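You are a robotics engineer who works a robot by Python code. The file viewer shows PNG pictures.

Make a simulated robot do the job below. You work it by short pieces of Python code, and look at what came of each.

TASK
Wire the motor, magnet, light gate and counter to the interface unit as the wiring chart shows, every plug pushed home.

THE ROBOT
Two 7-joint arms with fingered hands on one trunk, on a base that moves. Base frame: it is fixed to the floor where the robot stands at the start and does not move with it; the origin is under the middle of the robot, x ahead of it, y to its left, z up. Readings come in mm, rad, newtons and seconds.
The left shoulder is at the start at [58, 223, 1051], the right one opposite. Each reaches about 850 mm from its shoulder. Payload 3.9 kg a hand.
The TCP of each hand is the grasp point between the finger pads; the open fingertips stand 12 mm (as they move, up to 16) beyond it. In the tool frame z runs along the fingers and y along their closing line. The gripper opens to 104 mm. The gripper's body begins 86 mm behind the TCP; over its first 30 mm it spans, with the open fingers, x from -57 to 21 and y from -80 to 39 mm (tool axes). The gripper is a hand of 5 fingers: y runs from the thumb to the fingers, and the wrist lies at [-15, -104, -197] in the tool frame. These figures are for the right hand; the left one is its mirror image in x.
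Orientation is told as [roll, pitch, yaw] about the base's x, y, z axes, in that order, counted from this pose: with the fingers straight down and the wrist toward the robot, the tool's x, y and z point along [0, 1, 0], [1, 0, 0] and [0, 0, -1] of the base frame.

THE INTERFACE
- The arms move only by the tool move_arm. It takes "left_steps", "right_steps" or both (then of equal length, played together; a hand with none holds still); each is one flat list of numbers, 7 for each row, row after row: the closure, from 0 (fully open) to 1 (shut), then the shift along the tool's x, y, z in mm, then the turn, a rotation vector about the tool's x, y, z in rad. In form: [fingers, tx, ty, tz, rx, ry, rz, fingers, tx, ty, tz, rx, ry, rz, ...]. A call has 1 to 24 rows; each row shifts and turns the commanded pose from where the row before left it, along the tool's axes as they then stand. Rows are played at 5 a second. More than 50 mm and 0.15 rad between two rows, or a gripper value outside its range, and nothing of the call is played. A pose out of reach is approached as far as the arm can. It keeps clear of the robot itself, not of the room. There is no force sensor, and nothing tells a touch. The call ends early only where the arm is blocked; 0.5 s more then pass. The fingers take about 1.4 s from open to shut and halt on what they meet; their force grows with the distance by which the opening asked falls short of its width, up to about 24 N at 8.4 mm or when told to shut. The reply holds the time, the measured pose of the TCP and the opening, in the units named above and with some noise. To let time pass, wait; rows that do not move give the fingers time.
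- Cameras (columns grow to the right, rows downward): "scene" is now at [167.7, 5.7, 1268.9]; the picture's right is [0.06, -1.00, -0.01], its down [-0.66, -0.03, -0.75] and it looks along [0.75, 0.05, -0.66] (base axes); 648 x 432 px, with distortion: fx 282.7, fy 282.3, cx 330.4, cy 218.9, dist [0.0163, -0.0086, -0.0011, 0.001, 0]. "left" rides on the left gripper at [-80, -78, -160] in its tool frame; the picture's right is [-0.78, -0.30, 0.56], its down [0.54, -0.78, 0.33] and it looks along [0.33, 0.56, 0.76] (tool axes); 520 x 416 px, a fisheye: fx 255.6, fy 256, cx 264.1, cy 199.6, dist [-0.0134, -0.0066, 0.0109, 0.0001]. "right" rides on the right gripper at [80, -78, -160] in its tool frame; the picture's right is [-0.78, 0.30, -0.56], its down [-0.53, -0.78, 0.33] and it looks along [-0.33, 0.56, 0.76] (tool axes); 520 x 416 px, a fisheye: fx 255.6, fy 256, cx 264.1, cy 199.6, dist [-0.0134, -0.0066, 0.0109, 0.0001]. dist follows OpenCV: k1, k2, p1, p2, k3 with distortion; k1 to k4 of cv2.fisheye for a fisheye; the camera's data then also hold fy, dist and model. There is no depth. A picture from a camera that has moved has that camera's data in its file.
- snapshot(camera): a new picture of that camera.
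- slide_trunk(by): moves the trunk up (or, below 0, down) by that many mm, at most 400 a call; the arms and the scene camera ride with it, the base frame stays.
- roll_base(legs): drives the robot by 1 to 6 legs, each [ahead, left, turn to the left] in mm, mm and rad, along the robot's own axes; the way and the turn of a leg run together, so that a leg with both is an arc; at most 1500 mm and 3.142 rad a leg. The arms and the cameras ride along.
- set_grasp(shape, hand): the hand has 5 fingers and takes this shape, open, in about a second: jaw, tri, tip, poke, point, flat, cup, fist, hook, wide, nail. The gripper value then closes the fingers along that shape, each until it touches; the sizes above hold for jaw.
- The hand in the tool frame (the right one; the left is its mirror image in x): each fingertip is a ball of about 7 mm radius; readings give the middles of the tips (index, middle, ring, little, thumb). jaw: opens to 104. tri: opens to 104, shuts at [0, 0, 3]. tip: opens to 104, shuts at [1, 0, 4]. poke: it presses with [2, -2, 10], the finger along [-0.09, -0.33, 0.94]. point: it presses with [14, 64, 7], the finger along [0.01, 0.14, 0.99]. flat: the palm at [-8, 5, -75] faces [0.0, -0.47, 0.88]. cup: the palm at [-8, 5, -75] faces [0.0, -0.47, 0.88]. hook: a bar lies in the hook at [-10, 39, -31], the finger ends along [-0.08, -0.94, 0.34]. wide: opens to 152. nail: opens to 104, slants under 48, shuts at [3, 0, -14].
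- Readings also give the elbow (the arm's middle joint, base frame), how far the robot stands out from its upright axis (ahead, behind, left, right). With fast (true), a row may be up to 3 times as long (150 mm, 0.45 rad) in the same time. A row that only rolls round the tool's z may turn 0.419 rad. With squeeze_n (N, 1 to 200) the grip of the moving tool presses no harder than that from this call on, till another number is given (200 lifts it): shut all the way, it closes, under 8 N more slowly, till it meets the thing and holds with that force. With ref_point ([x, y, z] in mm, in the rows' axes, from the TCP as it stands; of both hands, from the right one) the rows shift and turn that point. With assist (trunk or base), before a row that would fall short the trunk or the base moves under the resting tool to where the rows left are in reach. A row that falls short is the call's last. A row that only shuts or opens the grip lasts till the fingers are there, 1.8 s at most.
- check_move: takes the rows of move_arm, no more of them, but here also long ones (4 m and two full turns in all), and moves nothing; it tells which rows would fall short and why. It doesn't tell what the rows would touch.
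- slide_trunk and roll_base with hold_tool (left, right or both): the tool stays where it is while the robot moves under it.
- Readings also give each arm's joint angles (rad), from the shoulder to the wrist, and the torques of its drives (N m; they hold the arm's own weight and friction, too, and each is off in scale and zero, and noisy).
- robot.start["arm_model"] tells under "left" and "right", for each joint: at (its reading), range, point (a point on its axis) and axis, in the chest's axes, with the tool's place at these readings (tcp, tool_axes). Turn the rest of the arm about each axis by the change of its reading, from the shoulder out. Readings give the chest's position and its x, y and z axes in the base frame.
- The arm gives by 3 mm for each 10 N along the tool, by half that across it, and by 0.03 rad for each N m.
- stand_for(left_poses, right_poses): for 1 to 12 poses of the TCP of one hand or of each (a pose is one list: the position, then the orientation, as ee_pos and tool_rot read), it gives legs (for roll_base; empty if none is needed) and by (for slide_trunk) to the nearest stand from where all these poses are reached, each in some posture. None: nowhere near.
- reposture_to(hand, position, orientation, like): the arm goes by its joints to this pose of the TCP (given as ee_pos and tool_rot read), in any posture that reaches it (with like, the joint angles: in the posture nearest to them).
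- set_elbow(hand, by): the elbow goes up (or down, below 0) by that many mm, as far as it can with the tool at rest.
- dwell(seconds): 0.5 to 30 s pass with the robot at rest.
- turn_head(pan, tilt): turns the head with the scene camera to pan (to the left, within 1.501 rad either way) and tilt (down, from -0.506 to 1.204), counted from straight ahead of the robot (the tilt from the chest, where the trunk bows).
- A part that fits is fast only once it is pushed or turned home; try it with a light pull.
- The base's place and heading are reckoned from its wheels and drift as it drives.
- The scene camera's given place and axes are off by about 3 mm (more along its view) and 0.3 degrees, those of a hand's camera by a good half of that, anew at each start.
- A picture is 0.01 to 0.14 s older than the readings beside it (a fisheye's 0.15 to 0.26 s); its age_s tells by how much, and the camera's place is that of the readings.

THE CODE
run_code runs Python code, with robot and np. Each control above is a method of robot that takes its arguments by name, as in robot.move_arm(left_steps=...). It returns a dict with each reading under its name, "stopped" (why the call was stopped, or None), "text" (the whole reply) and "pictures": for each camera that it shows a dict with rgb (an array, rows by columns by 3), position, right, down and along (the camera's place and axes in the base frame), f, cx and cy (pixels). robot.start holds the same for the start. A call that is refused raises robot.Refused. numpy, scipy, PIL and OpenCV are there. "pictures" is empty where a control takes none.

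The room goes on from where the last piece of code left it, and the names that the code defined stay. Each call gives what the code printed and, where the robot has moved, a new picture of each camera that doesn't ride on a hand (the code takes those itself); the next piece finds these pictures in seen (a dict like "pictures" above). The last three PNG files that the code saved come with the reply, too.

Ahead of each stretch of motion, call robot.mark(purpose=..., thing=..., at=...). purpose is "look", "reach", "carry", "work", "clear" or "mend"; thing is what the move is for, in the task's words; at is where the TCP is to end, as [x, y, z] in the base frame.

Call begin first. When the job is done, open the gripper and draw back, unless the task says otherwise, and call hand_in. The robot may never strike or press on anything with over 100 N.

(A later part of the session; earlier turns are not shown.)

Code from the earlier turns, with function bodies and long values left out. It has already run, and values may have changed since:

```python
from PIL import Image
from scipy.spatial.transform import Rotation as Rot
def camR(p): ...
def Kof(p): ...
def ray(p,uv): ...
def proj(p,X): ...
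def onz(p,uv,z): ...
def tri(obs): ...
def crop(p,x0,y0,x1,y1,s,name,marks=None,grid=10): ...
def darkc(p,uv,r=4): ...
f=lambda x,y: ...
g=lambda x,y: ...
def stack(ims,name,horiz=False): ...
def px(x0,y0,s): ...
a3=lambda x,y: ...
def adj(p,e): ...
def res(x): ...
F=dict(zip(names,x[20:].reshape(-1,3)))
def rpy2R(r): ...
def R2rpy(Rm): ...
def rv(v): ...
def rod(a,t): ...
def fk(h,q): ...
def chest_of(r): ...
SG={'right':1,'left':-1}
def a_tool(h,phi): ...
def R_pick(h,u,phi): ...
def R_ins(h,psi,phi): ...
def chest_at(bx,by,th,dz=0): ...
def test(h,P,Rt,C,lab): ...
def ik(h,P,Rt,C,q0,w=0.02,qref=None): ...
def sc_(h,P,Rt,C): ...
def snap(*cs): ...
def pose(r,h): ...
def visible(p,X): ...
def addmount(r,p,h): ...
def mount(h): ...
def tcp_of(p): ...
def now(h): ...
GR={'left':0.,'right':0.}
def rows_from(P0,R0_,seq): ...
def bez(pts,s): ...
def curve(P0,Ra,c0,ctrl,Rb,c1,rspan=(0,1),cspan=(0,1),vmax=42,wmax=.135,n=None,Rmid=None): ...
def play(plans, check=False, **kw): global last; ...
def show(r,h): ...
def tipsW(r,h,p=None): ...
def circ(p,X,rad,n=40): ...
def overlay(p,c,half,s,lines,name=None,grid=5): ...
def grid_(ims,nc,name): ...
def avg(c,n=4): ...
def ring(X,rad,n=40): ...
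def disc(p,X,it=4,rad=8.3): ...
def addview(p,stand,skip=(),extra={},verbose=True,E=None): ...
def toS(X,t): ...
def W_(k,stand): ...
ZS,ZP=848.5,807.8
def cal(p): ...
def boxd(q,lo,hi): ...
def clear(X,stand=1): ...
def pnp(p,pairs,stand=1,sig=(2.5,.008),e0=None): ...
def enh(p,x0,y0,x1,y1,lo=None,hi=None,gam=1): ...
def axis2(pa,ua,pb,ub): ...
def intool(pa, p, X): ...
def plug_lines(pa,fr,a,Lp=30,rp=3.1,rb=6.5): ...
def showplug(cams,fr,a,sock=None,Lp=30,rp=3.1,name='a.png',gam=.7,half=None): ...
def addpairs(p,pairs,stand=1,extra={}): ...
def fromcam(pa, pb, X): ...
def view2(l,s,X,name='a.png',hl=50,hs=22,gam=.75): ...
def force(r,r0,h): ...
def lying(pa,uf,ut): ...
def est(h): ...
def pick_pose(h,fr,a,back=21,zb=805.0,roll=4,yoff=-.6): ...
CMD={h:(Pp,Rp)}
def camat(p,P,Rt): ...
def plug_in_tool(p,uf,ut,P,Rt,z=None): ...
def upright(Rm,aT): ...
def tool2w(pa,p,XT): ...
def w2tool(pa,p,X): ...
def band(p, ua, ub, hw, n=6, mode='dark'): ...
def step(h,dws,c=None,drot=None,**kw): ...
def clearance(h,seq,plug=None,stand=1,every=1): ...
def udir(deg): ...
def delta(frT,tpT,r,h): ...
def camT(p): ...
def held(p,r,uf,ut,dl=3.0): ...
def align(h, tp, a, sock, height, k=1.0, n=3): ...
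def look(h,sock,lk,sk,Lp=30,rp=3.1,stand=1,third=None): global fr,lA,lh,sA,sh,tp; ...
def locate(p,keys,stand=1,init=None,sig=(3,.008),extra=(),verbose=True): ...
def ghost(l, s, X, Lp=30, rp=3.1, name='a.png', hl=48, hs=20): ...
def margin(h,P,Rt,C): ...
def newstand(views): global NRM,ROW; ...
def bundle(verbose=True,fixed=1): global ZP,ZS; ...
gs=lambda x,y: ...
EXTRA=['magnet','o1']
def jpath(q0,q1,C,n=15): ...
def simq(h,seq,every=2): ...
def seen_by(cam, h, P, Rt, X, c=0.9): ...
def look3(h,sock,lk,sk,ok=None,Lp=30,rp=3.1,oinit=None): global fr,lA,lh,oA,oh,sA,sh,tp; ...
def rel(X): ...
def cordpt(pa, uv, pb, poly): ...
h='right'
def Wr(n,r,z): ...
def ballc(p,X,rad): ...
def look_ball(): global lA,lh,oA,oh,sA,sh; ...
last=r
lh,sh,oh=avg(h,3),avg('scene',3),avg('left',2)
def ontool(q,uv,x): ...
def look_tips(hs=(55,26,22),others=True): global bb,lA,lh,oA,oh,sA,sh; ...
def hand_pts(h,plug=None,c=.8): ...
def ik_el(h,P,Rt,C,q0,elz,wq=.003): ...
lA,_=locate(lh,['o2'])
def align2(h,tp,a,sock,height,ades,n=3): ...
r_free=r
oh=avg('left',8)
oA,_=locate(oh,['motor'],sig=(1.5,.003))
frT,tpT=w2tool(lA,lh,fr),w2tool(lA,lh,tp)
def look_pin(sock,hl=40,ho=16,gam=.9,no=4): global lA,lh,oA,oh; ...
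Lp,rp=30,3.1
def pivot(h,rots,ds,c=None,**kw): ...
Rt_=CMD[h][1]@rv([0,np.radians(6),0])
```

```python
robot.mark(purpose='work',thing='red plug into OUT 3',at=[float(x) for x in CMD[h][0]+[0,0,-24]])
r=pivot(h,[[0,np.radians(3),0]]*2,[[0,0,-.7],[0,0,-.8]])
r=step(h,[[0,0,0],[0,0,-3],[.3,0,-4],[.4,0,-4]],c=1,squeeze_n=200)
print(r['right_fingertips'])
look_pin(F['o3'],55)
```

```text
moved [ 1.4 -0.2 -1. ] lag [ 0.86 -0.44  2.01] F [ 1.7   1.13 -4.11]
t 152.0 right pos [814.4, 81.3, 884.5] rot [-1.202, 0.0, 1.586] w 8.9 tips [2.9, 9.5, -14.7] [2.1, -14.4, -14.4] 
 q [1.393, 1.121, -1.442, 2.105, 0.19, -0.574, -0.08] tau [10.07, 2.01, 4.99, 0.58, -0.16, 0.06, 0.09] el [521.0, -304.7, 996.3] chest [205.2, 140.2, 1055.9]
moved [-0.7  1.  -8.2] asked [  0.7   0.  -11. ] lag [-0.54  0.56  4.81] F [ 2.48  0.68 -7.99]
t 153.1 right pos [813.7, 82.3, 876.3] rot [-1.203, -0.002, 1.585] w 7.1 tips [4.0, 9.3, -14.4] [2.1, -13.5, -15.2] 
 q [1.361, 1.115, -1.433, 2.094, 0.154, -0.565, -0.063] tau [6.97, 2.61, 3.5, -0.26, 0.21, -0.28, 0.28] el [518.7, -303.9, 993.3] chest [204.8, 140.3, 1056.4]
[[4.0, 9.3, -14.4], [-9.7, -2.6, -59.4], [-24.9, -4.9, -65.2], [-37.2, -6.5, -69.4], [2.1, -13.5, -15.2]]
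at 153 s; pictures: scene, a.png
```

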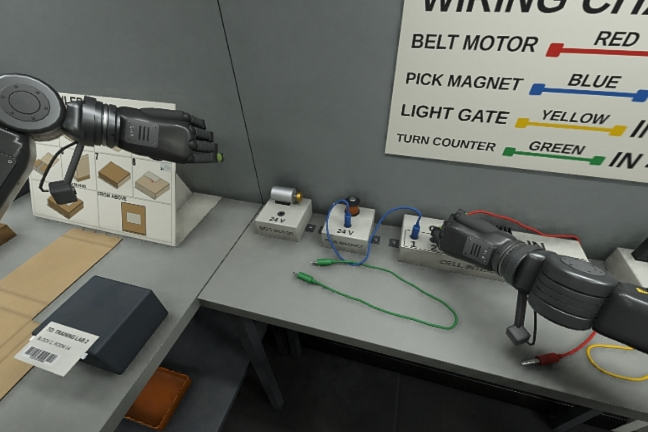

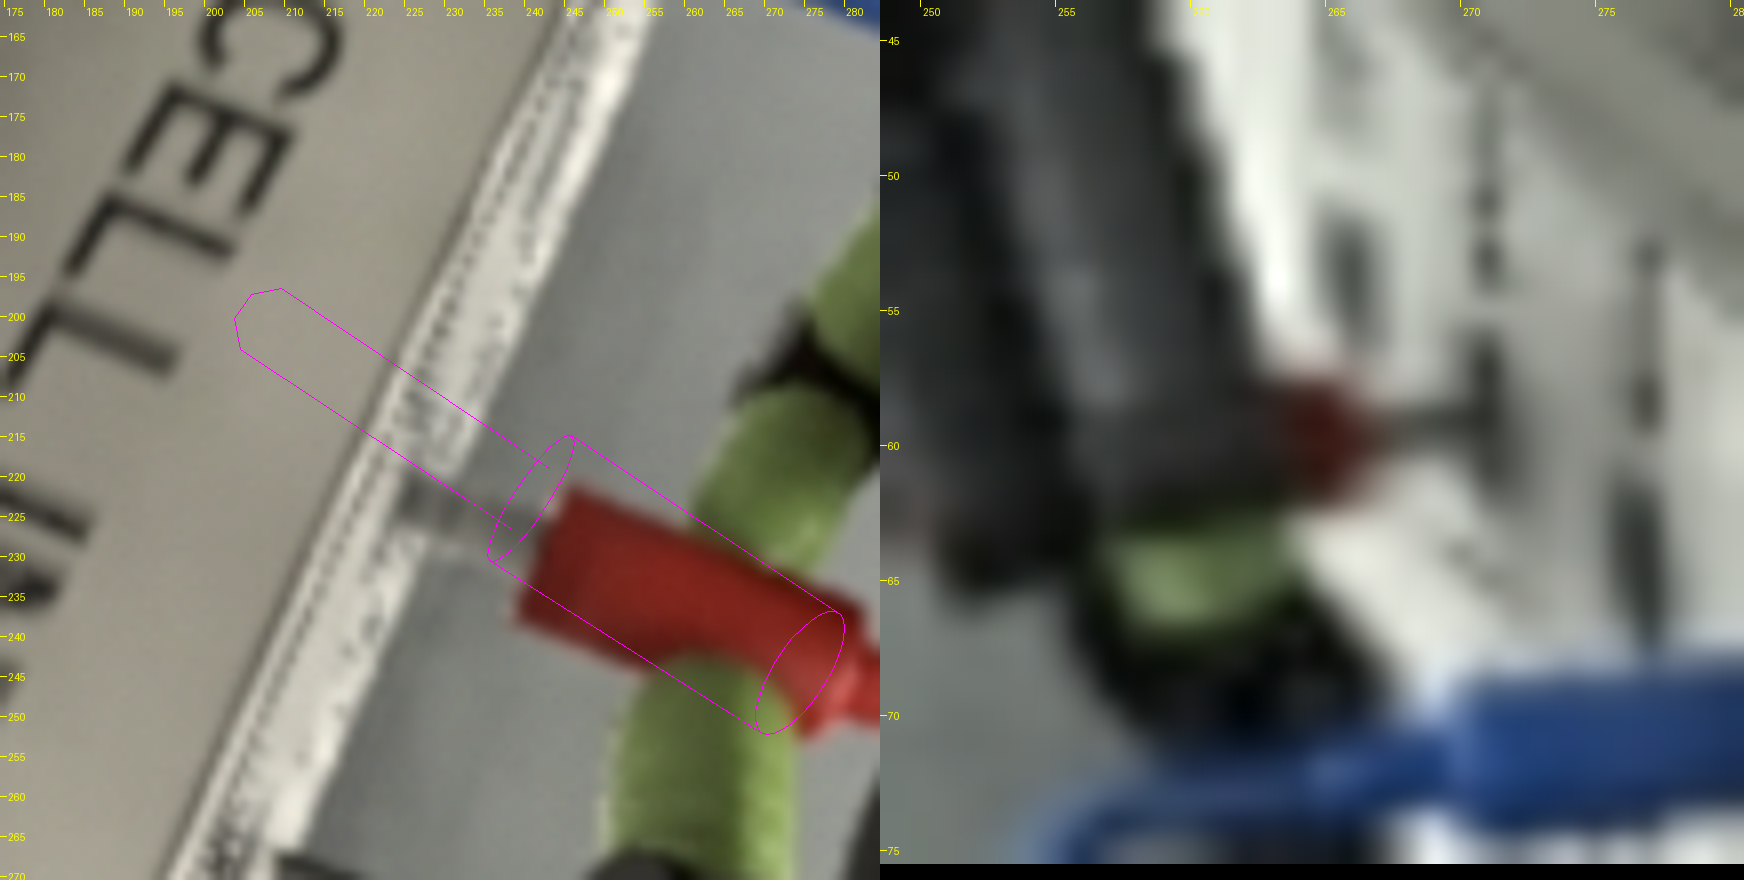

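```python
r=step(h,[[.2,0,-4],[.2,0,-4],[.2,0,-4],[.3,0,-3],[.3,0,-2]])
look_pin(F['o3'],55)
```

```text
moved [  0.1  -0.7 -13.1] asked [  1.2   0.  -17. ] lag [-1.64 -0.14  8.71] F [  2.89   0.61 -15.66]
t 154.4 right pos [813.8, 81.6, 863.2] rot [-1.206, -0.004, 1.588] w 7.4 tips [4.0, 9.3, -14.4] [1.5, -13.3, -15.6] 
 q [1.309, 1.107, -1.415, 2.075, 0.091, -0.548, -0.033] tau [2.91, 2.59, 0.19, -1.37, 1.23, -0.64, 0.46] el [517.7, -302.9, 985.2] chest [202.4, 139.1, 1057.4]
at 154 s; pictures: scene, a.png
```

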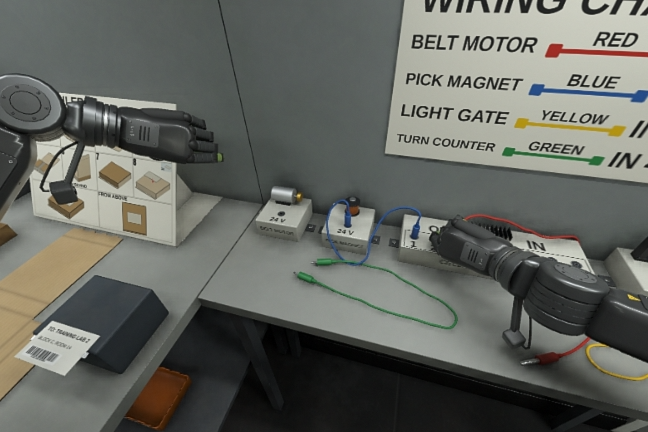

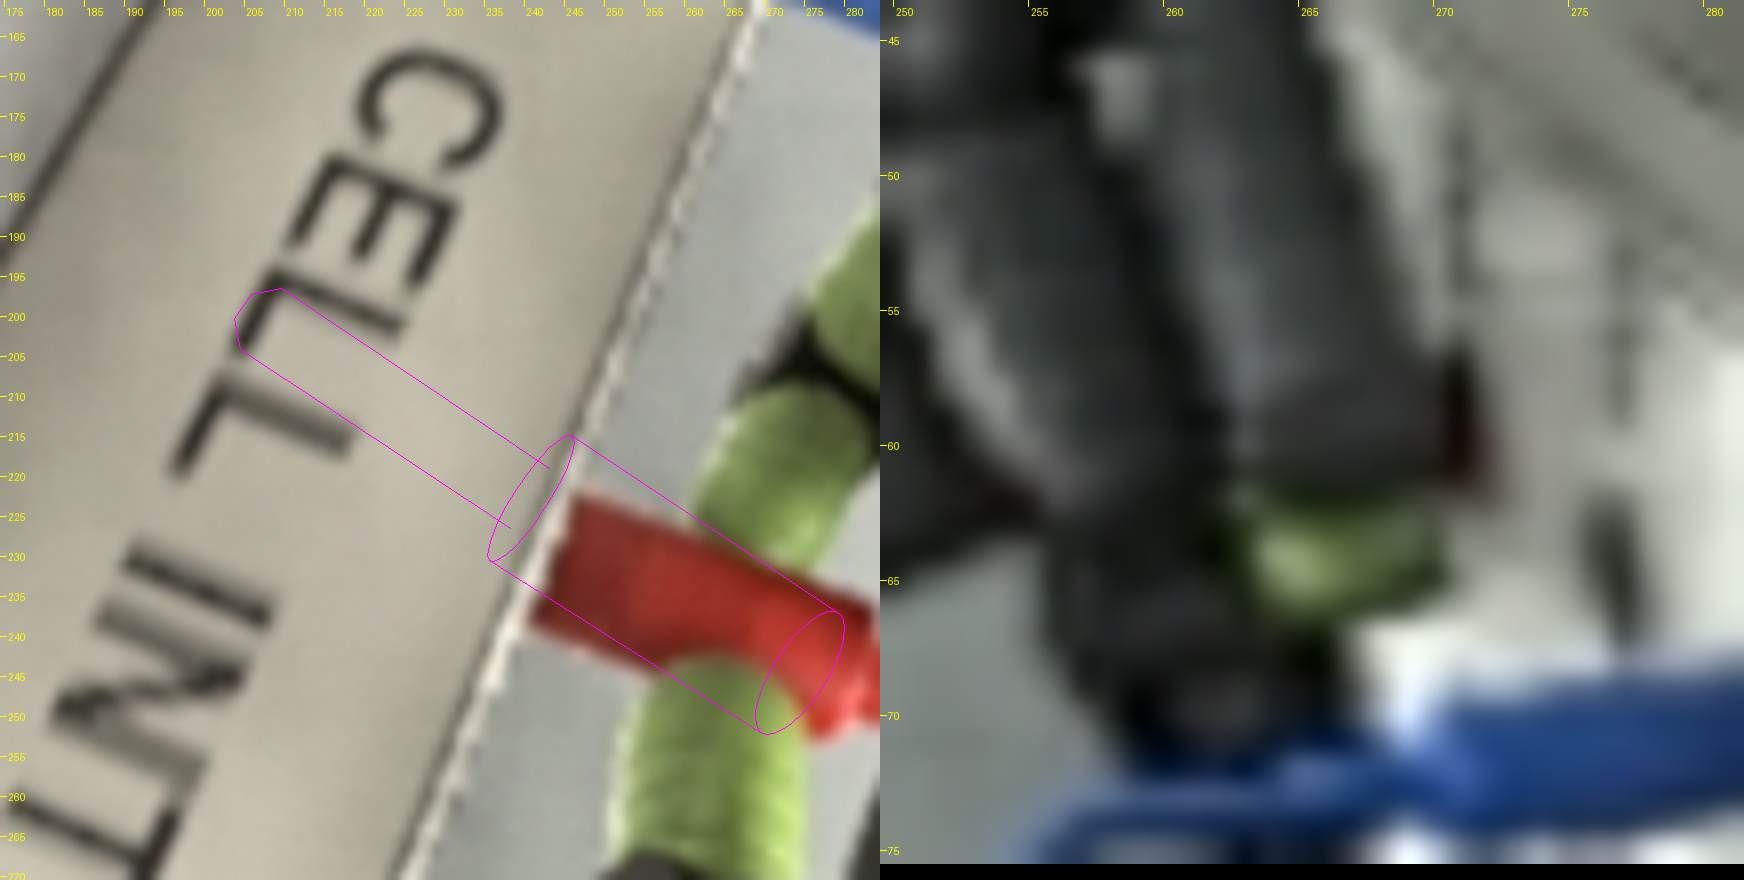

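```python
robot.mark(purpose='work',thing='light pull on the red plug in OUT 3',at=[float(x) for x in CMD[h][0]+[-1.9,0,12]])
r=step(h,[[-1,0,5],[-.7,0,4.5],[0,0,2.5]],squeeze_n=5)
look_pin(F['o3'],55)
```

```text
moved [-0.8  0.2  2.4] asked [-1.7  0.  12. ] lag [-0.74  0.06 -0.89] F [-2.7  -3.53  2.73]
t 155.5 right pos [813.0, 81.8, 865.6] rot [-1.202, 0.001, 1.585] w 7.4 tips [4.3, 9.8, -12.9] [4.3, -14.3, -14.0] 
 q [1.33, 1.114, -1.422, 2.093, 0.124, -0.564, -0.052] tau [12.35, 4.12, 7.69, 1.35, -0.88, -0.08, 0.11] el [516.3, -303.6, 988.3] chest [205.5, 140.5, 1056.6]
at 156 s; pictures: scene, a.png
```

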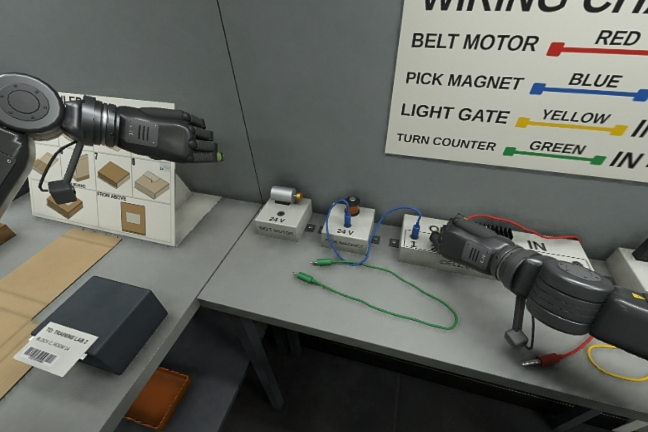

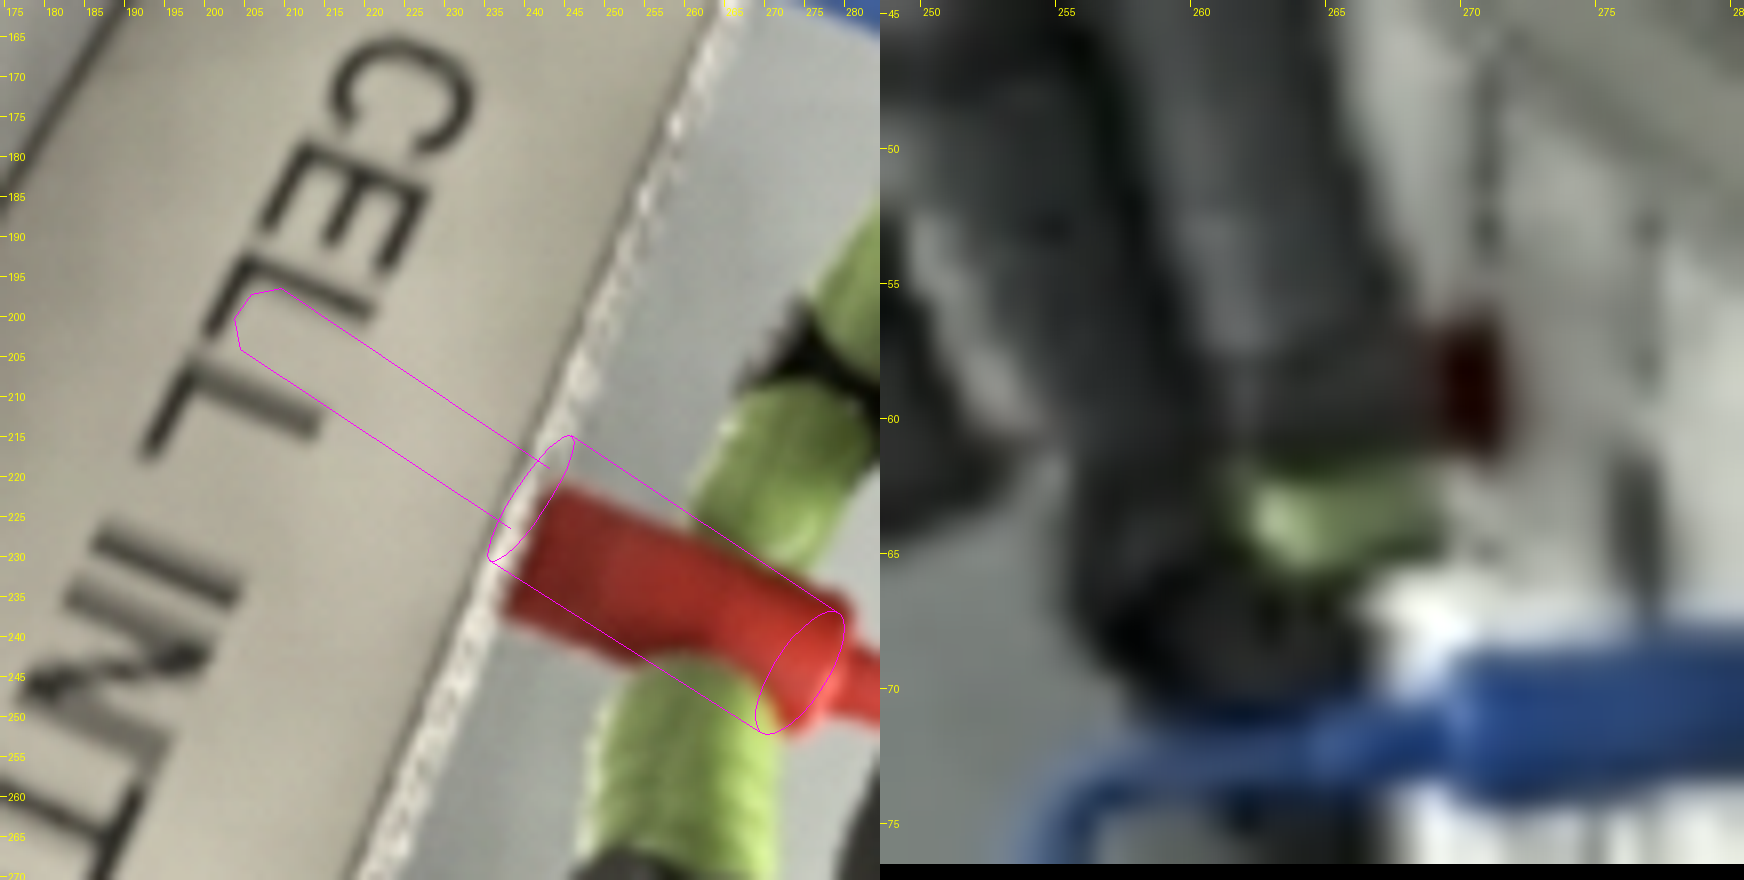

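```python
EXTRA[:]=['magnet','o1','o3']
sh=avg('scene',4);sA,_=locate(sh,['motor','i1','i2','i3'],sig=(1.5,.003))
crop(enh(sh,510,335,580,380,gam=.8),510,335,580,380,18,'a.png',grid=5)
phi=np.radians(72)
for ps_ in (-10,0,10,20,30,40):
    Ri=R_ins(h,np.radians(ps_),phi);aT_=a_tool(h,phi);tT=np.array([3,-1.4,-14.])+50*aT_;Pi=F['motor']+[0,0,4]-Ri@tT
    q,e,el=ik_el(h,Pi,Ri,chest_of(last),np.array([1.4,.3,-1.4,1.8,0,-.9,.3]),985)
    print(ps_,q,round(e,1),el.round(0),seen_by(sA['position'],h,Pi,Ri,F['motor']),seen_by(sA['position'],h,Pi,Ri,F['motor']+[0,0,12]),seen_by(oA['position'],h,Pi,Ri,F['motor']+[0,0,8]));clearance(h,[(Pi-[0,0,34],Ri,1)])
print(oA['position'],sA['position'])
```

```text
scene d [-0.05 -0.04 -0.01  0.1  -0.13  0.02] {'motor': [-0.0, -0.0]}
-10 [ 1.53 -0.14 -1.54  1.21  0.06 -1.12  0.09] 0.0 [586.  78. 985.] (-13.4, 'palm') (-17.1, 'palm') (1.4, 'mcpI')
0 [793. 452. 866.] 1 [(9.9, 'ipT', 'motor'), (11.7, 'cam', 'table'), (11.7, 'tipT', 'motor')]
0 [ 1.53 -0.04 -1.54  1.31  0.09 -0.95  0.04] 0.0 [600.  47. 985.] (-26.0, 'palm') (-32.0, 'palm') (6.1, 'mcpI')
0 [793. 454. 866.] 1 [(9.9, 'ipT', 'motor'), (11.7, 'cam', 'table'), (11.7, 'tipT', 'motor')]
10 [ 1.54  0.05 -1.54  1.36  0.15 -0.75 -0.05] 0.0 [608.  20. 985.] (-26.7, 'palm') (-32.9, 'palm') (10.2, 'ppI')
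0 [792. 456. 866.] 1 [(9.9, 'ipT', 'motor'), (11.7, 'cam', 'table'), (11.7, 'tipT', 'motor')]
20 [ 1.53  0.12 -1.52  1.36  0.27 -0.53 -0.21] 0.0 [614.  -2. 985.] (-14.5, 'palm') (-18.4, 'palm') (8.7, 'pipI')
0 [791. 459. 866.] 1 [(4.9, 'ipT', 'motortop'), (11.7, 'cam', 'table'), (11.7, 'tipT', 'motor')]
30 [ 1.53  0.16 -1.51  1.32  0.62 -0.31 -0.6 ] 0.0 [616. -16. 986.] (-15.1, 'back') (-22.8, 'back') (8.1, 'pipI')
0 [790. 461. 866.] 1 [(-0.6, 'ipT', 'motortop'), (10.9, 'tipT', 'motortop'), (11.7, 'cam', 'table')]
40 [ 1.53  0.18 -1.49  1.23 -1.5   0.23  1.48] 0.0 [617. -21. 986.] (-7.4, 'back') (-10.8, 'back') (12.1, 'pipI')
0 [789. 463. 866.] 1 [(-5.7, 'ipT', 'motortop'), (8.9, 'tipT', 'motortop'), (11.7, 'cam', 'table')]
[ 545.28  627.24 1035.84] [ 353.81  183.72 1262.52]
at 156 s; pictures: a.png
```

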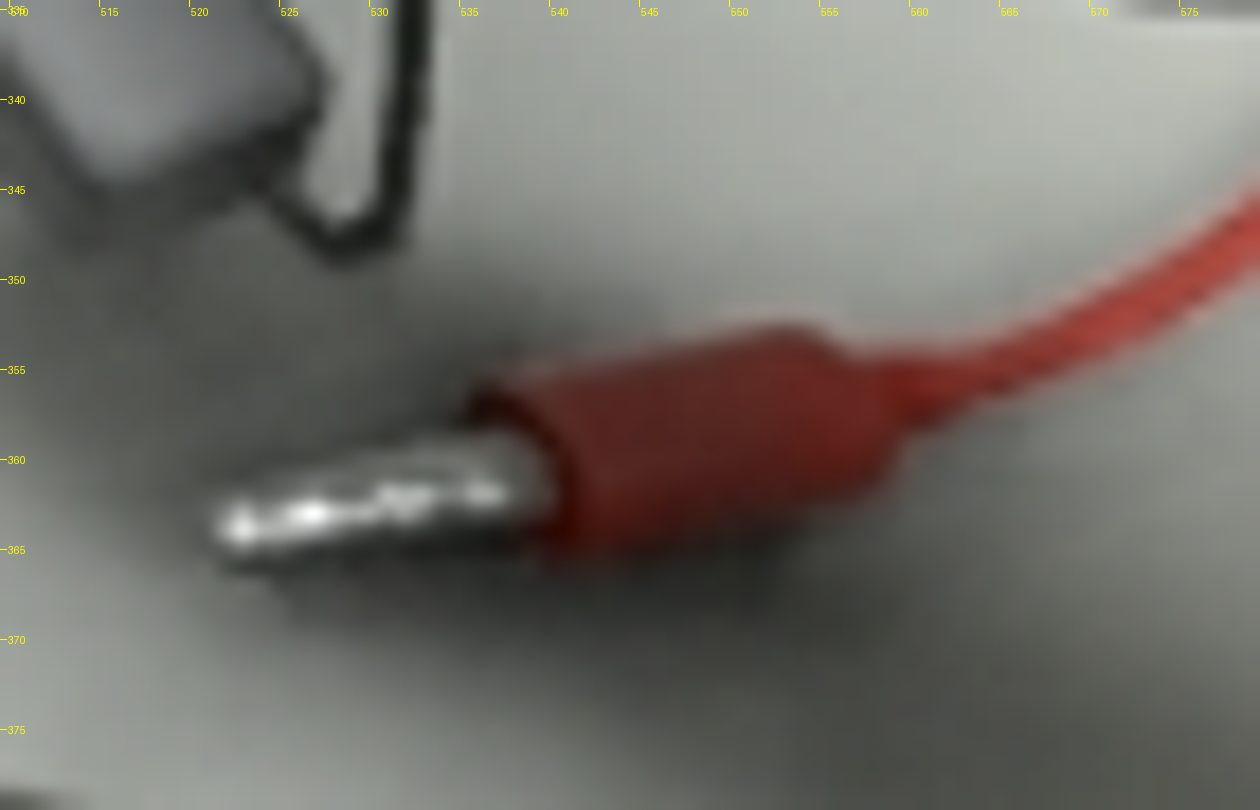

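```python
f2,a2,L=lying(sA,(538.4,360.7),(520.8,363.8));print(f2,a2,L, onz(sA,(556.3,357),ZP))
phi=np.radians(62)
def nail_pose(h,fr,a,back,z,phi_):
    Rp=R_pick(h,a,phi_);G=fr-back*a;G[2]=z
    return G-Rp@np.array([2.6*SG[h],-.3,-14.7]),Rp
Ph,Rp=nail_pose(h,f2,a2,21,832,phi);print(Ph,R2rpy(Rp))
P0,Ra=CMD[h];zt=Ra[:,2]
pre=[(P0+[0,0,-.8],Ra,.74),(P0-8*zt,Ra,.74),(P0-28*zt+[0,0,2],Ra,.74)]
P1=pre[-1][0]
seq=pre+curve(P1,Ra,.74,[P1-60*zt+[0,0,15],Ph+[15,25,75],Ph],Rp,.74,rspan=(.1,.92),wmax=.14)
print(len(seq));clearance(h,seq,every=2);simq(h,seq,4)
print(play({h:(P0,Ra,seq)},check=True))
```

```text
[623.33 -52.79 806.56] [-0.46  0.89  0.  ] 29.038289985827895 [637.95 -79.61 806.56]
[631.11 -67.23 817.8 ] [0.49 0.   0.48]
20
0 [814.  82. 866.] 0.74 [(-5.6, 'dipM', 'plugo3'), (0.7, 'dipR', 'plugo3'), (5.2, 'tipT', 'plugo3')]
2 [788.  81. 879.] 0.74 [(16.0, 'tipT', 'plugo3'), (16.1, 'tipI', 'plugo3'), (20.6, 'dipM', 'plugo3')]
4 [760.  73. 891.] 0.74 [(37.7, 'tipI', 'plugo3'), (40.6, 'ipT', 'iface'), (43.0, 'tipT', 'iface')]
6 [738.  59. 896.] 0.74 [(56.1, 'tipI', 'plugo3'), (57.0, 'dipI', 'plugo3'), (59.0, 'ipT', 'iface')]
8 [716.  40. 895.] 0.74 [(72.4, 'dipI', 'plugo3'), (73.0, 'tipI', 'iface'), (75.0, 'pipM', 'plugo3')]
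10 [695.  17. 891.] 0.74 [(81.1, 'ipT', 'table'), (83.8, 'tipI', 'iface'), (84.0, 'dipI', 'iface')]
12 [675.  -6. 882.] 0.74 [(74.4, 'ipT', 'table'), (81.6, 'tipT', 'table'), (88.3, 'dipI', 'iface')]
14 [658. -28. 868.] 0.74 [(64.5, 'ipT', 'table'), (70.5, 'tipT', 'table'), (77.4, 'tipI', 'table')]
16 [644. -48. 851.] 0.74 [(51.1, 'ipT', 'table'), (55.1, 'tipT', 'table'), (58.3, 'tipI', 'table')]
18 [634. -63. 829.] 0.74 [(32.3, 'ipT', 'table'), (33.9, 'tipI', 'table'), (34.5, 'tipT', 'table')]
19 [631. -67. 818.] 0.74 [(21.5, 'ipT', 'table'), (23.1, 'tipI', 'table'), (23.6, 'tipT', 'table')]
0 [ 1.33  1.11 -1.42  2.08  0.13 -0.55 -0.05] 0.0 [ 518. -302.  988.]
4 [ 1.37  1.2  -1.4   2.29  0.25 -0.72  0.01] 0.0 [ 500. -320. 1004.]
8 [ 1.45  1.32 -1.32  2.38  0.69 -0.83  0.25] 0.0 [ 472. -343. 1027.]
12 [ 1.46  1.52 -1.29  2.36  1.15 -0.76  0.37] 0.0 [ 416. -372. 1046.]
16 [ 1.41  1.68 -1.37  2.25  1.64 -0.66  0.29] 0.0 [ 368. -386. 1060.]
19 [ 1.36  1.72 -1.47  2.18  1.85 -0.59  0.17] 0.0 [ 356. -389. 1064.]
every row is in reach
right fingertips at the last pose, as now bent (base frame): [[641.0, -65.0, 831.0], [645.0, -99.0, 865.0], [651.0, -116.0, 863.0], [656.0, -128.0, 862.0], [620.0, -77.0, 833.0]]
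at 156 s; pictures: scene
```

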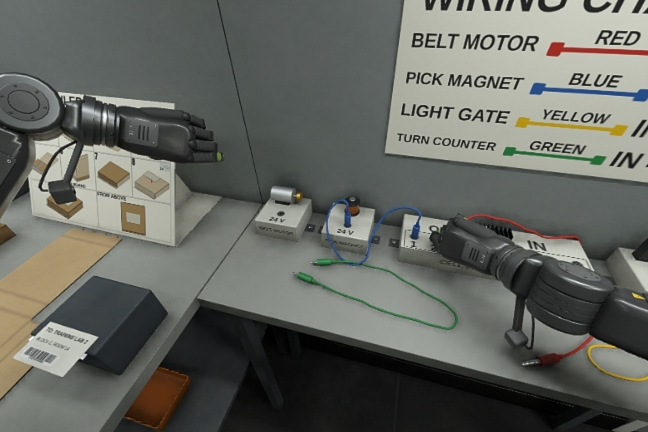

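```python
phi=np.radians(66)
Ph,Rp=nail_pose(h,f2,a2,21,830,phi)
seq=pre+curve(P1,Ra,.74,[P1-60*zt+[0,0,15],Ph+[15,25,75],Ph],Rp,.74,rspan=(.1,.92),wmax=.14)
robot.mark(purpose='clear',thing='red plug in OUT 3',at=[float(x) for x in P1])
r=play({h:(P0,Ra,seq[:5])},squeeze_n=5)
robot.mark(purpose='reach',thing='second red plug',at=[float(x) for x in Ph])
r=play({h:(seq[4][0],seq[4][1],seq[5:])});CMD[h]=seq[-1][:2];show(r,h);r_free=r
look_tips((70,30,24))
Image.fromarray(lh['rgb']).resize((1040,832),Image.BICUBIC).save('c.png')
```

```text
t 161.4 right pos [631.7, -69.3, 816.6] rot [0.413, -0.003, 0.473] w 27.0 tips [2.1, 20.3, -14.0] [1.7, -22.3, -15.5] 
 q [1.297, 1.728, -1.405, 2.22, 1.698, -0.585, 0.286] tau [4.07, 5.38, 5.82, -0.01, 0.14, 0.67, 0.03] el [354.0, -388.5, 1067.6] chest [203.2, 139.0, 1057.7]
at 161 s; pictures: scene, a.png, c.png
```

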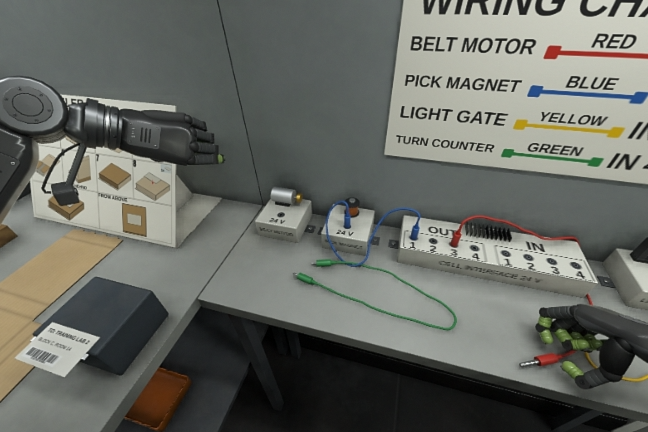

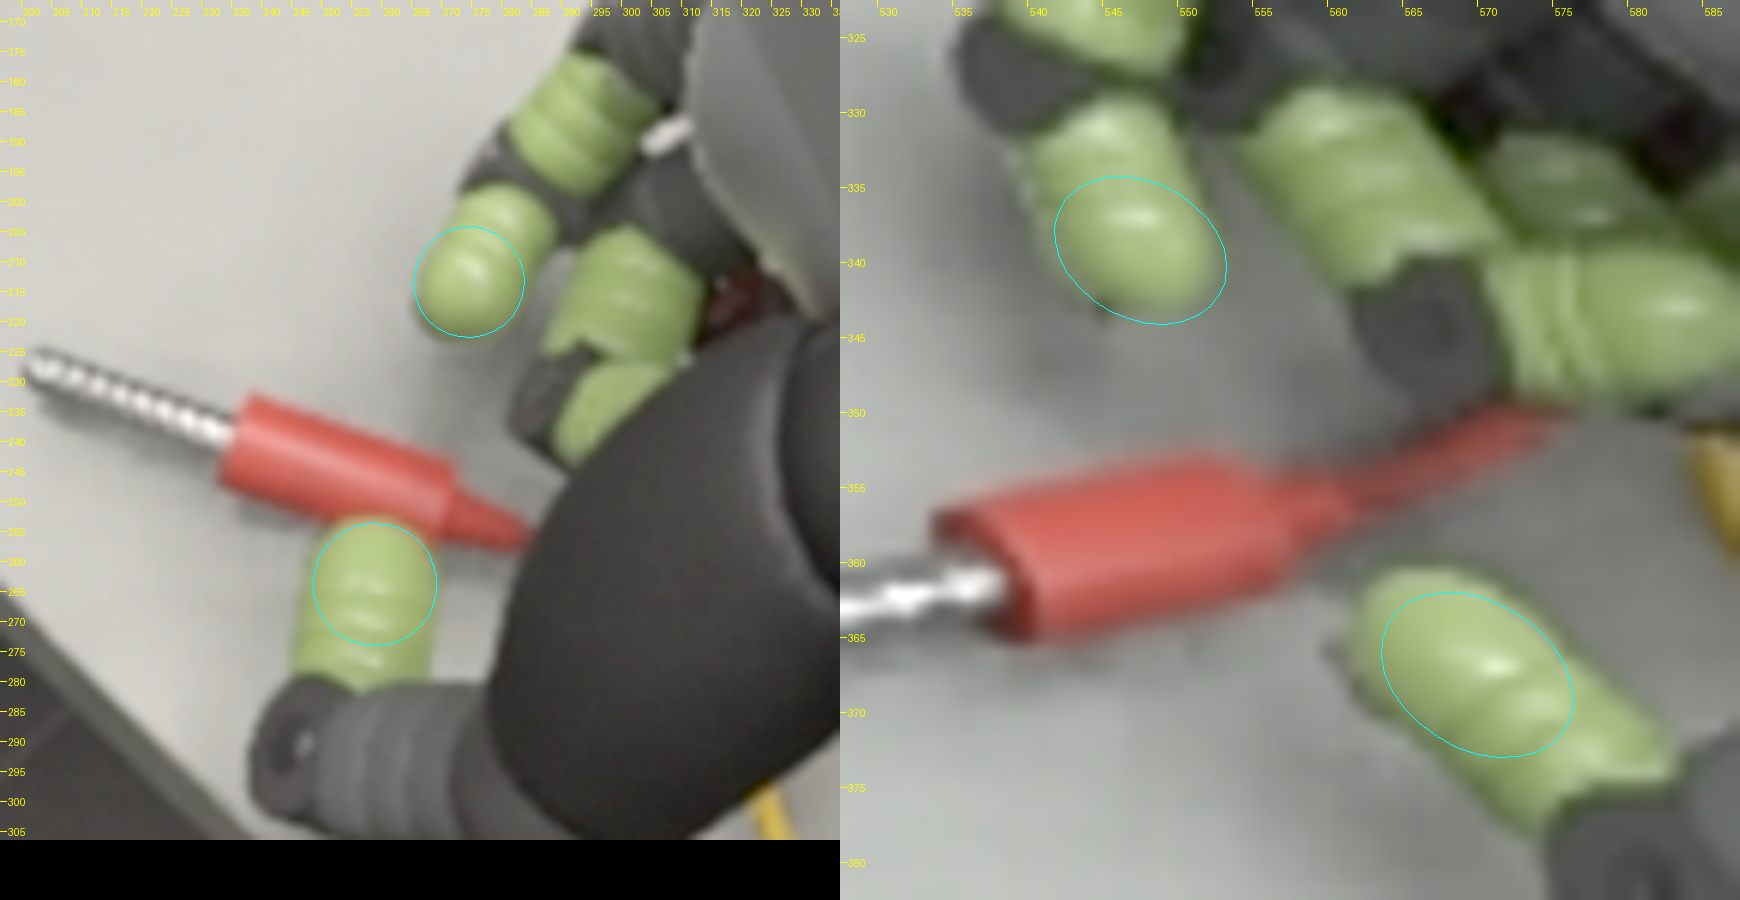

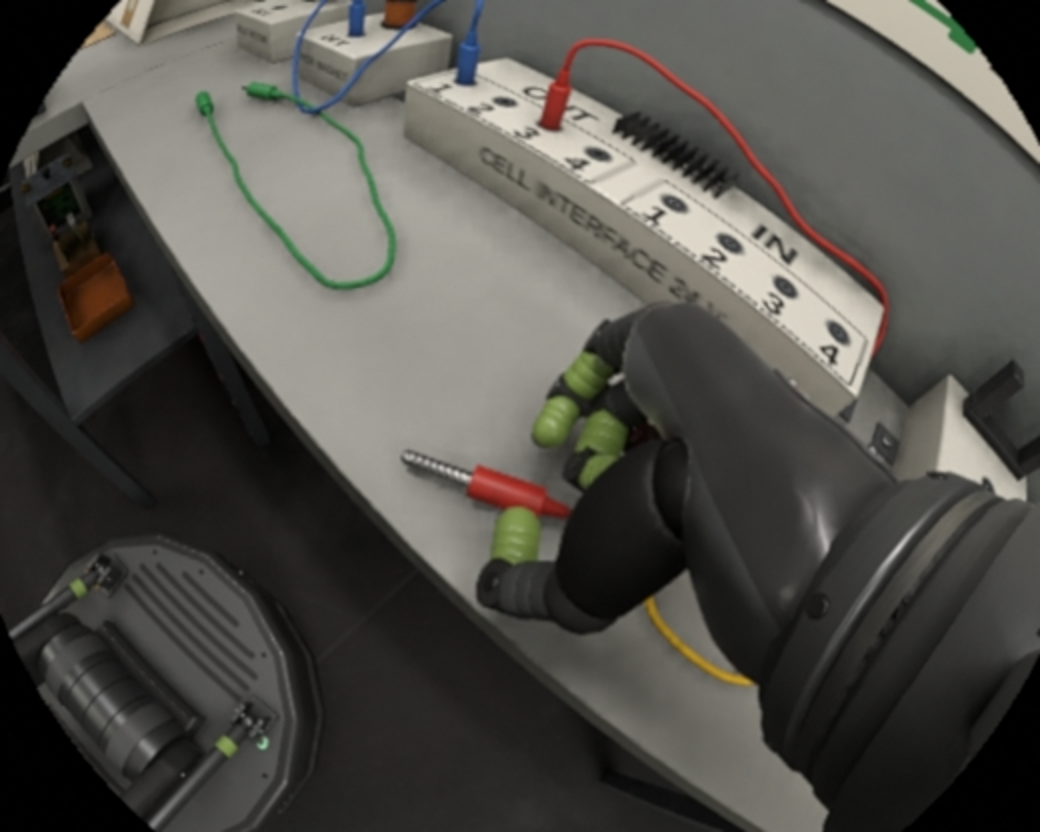

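```python
lA,_=locate(lh,['o2','o4','i1','i2','i3','i4'])
f2,a2,L=lying(lA,(235.2,239.7),(200.3,227.2));print(f2,a2,L)
Pc=tool2w(lA,lh,np.zeros(3));print('tcp by camera',Pc,'cmd',CMD[h][0],'read',pose(last,h)[0])
Pg,Rp=nail_pose(h,f2,a2,21,807.0,phi)
off=(CMD[h][0]-Pc)*[1,1,.5];Pg=Pg+off;print(Pg)
P0,Ra=CMD[h]
seq=[(Pg+[0,0,16],Ra@rv(.7*Rot.from_matrix(Ra.T@Rp).as_rotvec()),.74),(Pg+[0,0,8],Rp,.74),(Pg+[0,0,3],Rp,.74),(Pg,Rp,.74),(Pg,Rp,1)]
robot.mark(purpose='reach',thing='second red plug',at=[float(x) for x in Pg])
r=play({h:(P0,Ra,seq)},squeeze_n=5);CMD[h]=seq[-1][:2];show(r,h);print(force(r,r_free,h)[0],pose(r,h)[0]-CMD[h][0])
look_tips((70,30,24))
```

```text
right d [ 0.64 -0.86  1.01  0.26  1.74  1.26] {'o2': [0.0, -0.0], 'o4': [0.0, 0.0], 'i1': [-0.0, -0.0], 'i2': [-0.0, 0.0], 'i3': [0.0, -0.0], 'i4': [-0.0, 0.0]}
[623.59 -53.7  806.56] [-0.49  0.87  0.  ] 29.780570684136546
tcp by camera [633.2  -68.65 815.28] cmd [631.57 -68.12 815.51] read [631.7 -69.3 816.6]
[630.75 -68.17 792.63]
t 163.3 right pos [630.4, -70.2, 794.5] rot [0.413, -0.003, 0.51] w 14.6 tips [3.8, 12.4, -14.4] [3.0, -15.8, -16.2] 
 q [1.262, 1.696, -1.443, 2.182, 1.726, -0.539, 0.192] tau [3.69, 5.17, 4.84, 0.28, -0.09, 0.51, 0.01] el [364.4, -386.1, 1064.0] chest [202.9, 139.0, 1057.7]
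[ 0.66  1.07 -3.33] [-0.35 -2.03  1.87]
at 163 s; pictures: scene, a.png
```

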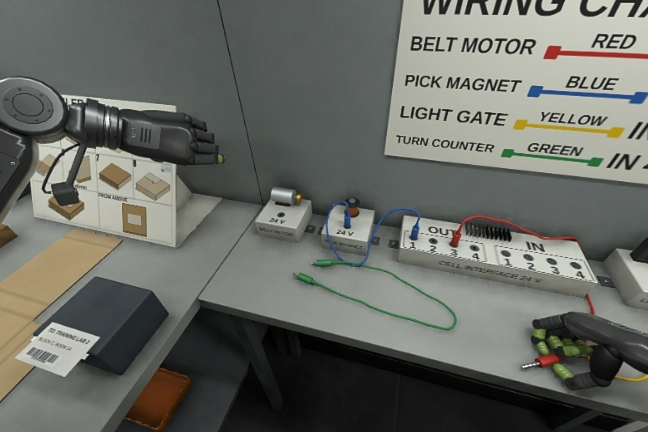

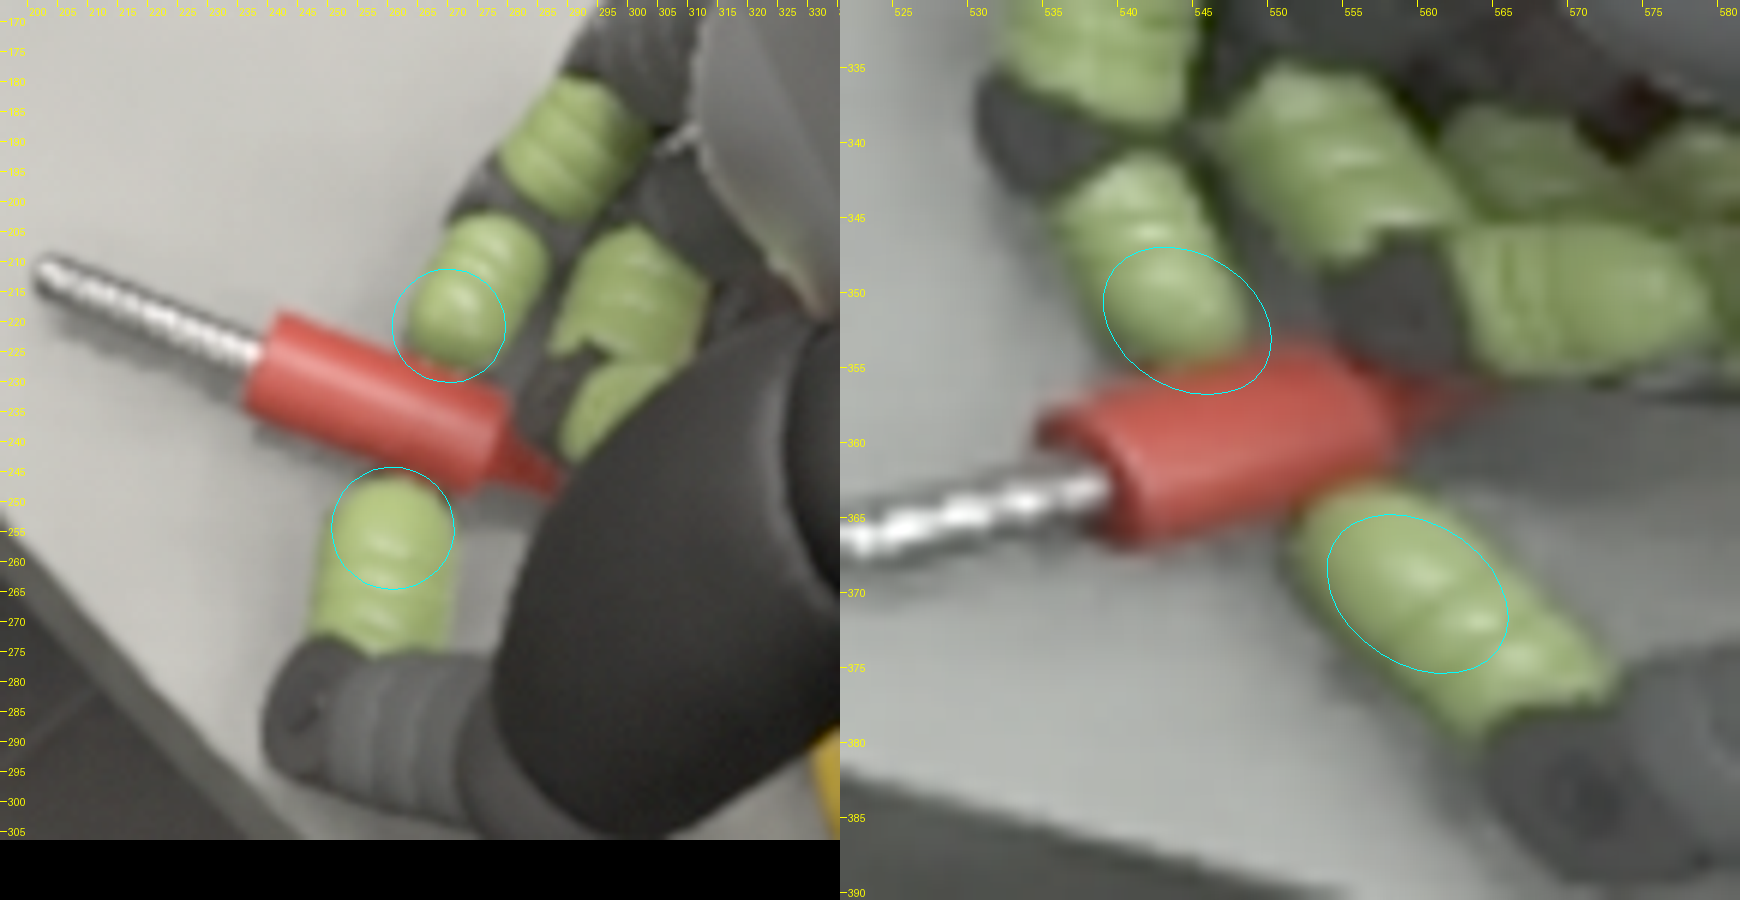

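```python
robot.mark(purpose='carry',thing='second red plug to the belt motor',at=[793,456,905])
r=step(h,[[0,0,1.3],[0,0,0],[0,0,4],[0,0,8],[0,0,8],[0,0,8]],c=1,squeeze_n=5)
look_tips((70,36,24))
```

```text
moved [ 0.6  1.4 27.8] asked [ 0.   0.  29.3] lag [ 0.25 -0.63  0.37] F [ 0.76  1.78 -2.45]
t 165.6 right pos [631.0, -68.8, 822.3] rot [0.415, -0.002, 0.513] w 10.2 tips [2.7, 10.9, -14.0] [3.1, -13.8, -15.7] 
 q [1.395, 1.716, -1.47, 2.204, 1.749, -0.634, 0.223] tau [4.39, 3.4, 5.91, 0.49, 0.0, 0.61, 0.08] el [358.9, -388.6, 1067.5] chest [204.7, 138.4, 1058.7]
at 166 s; pictures: scene, a.png
```

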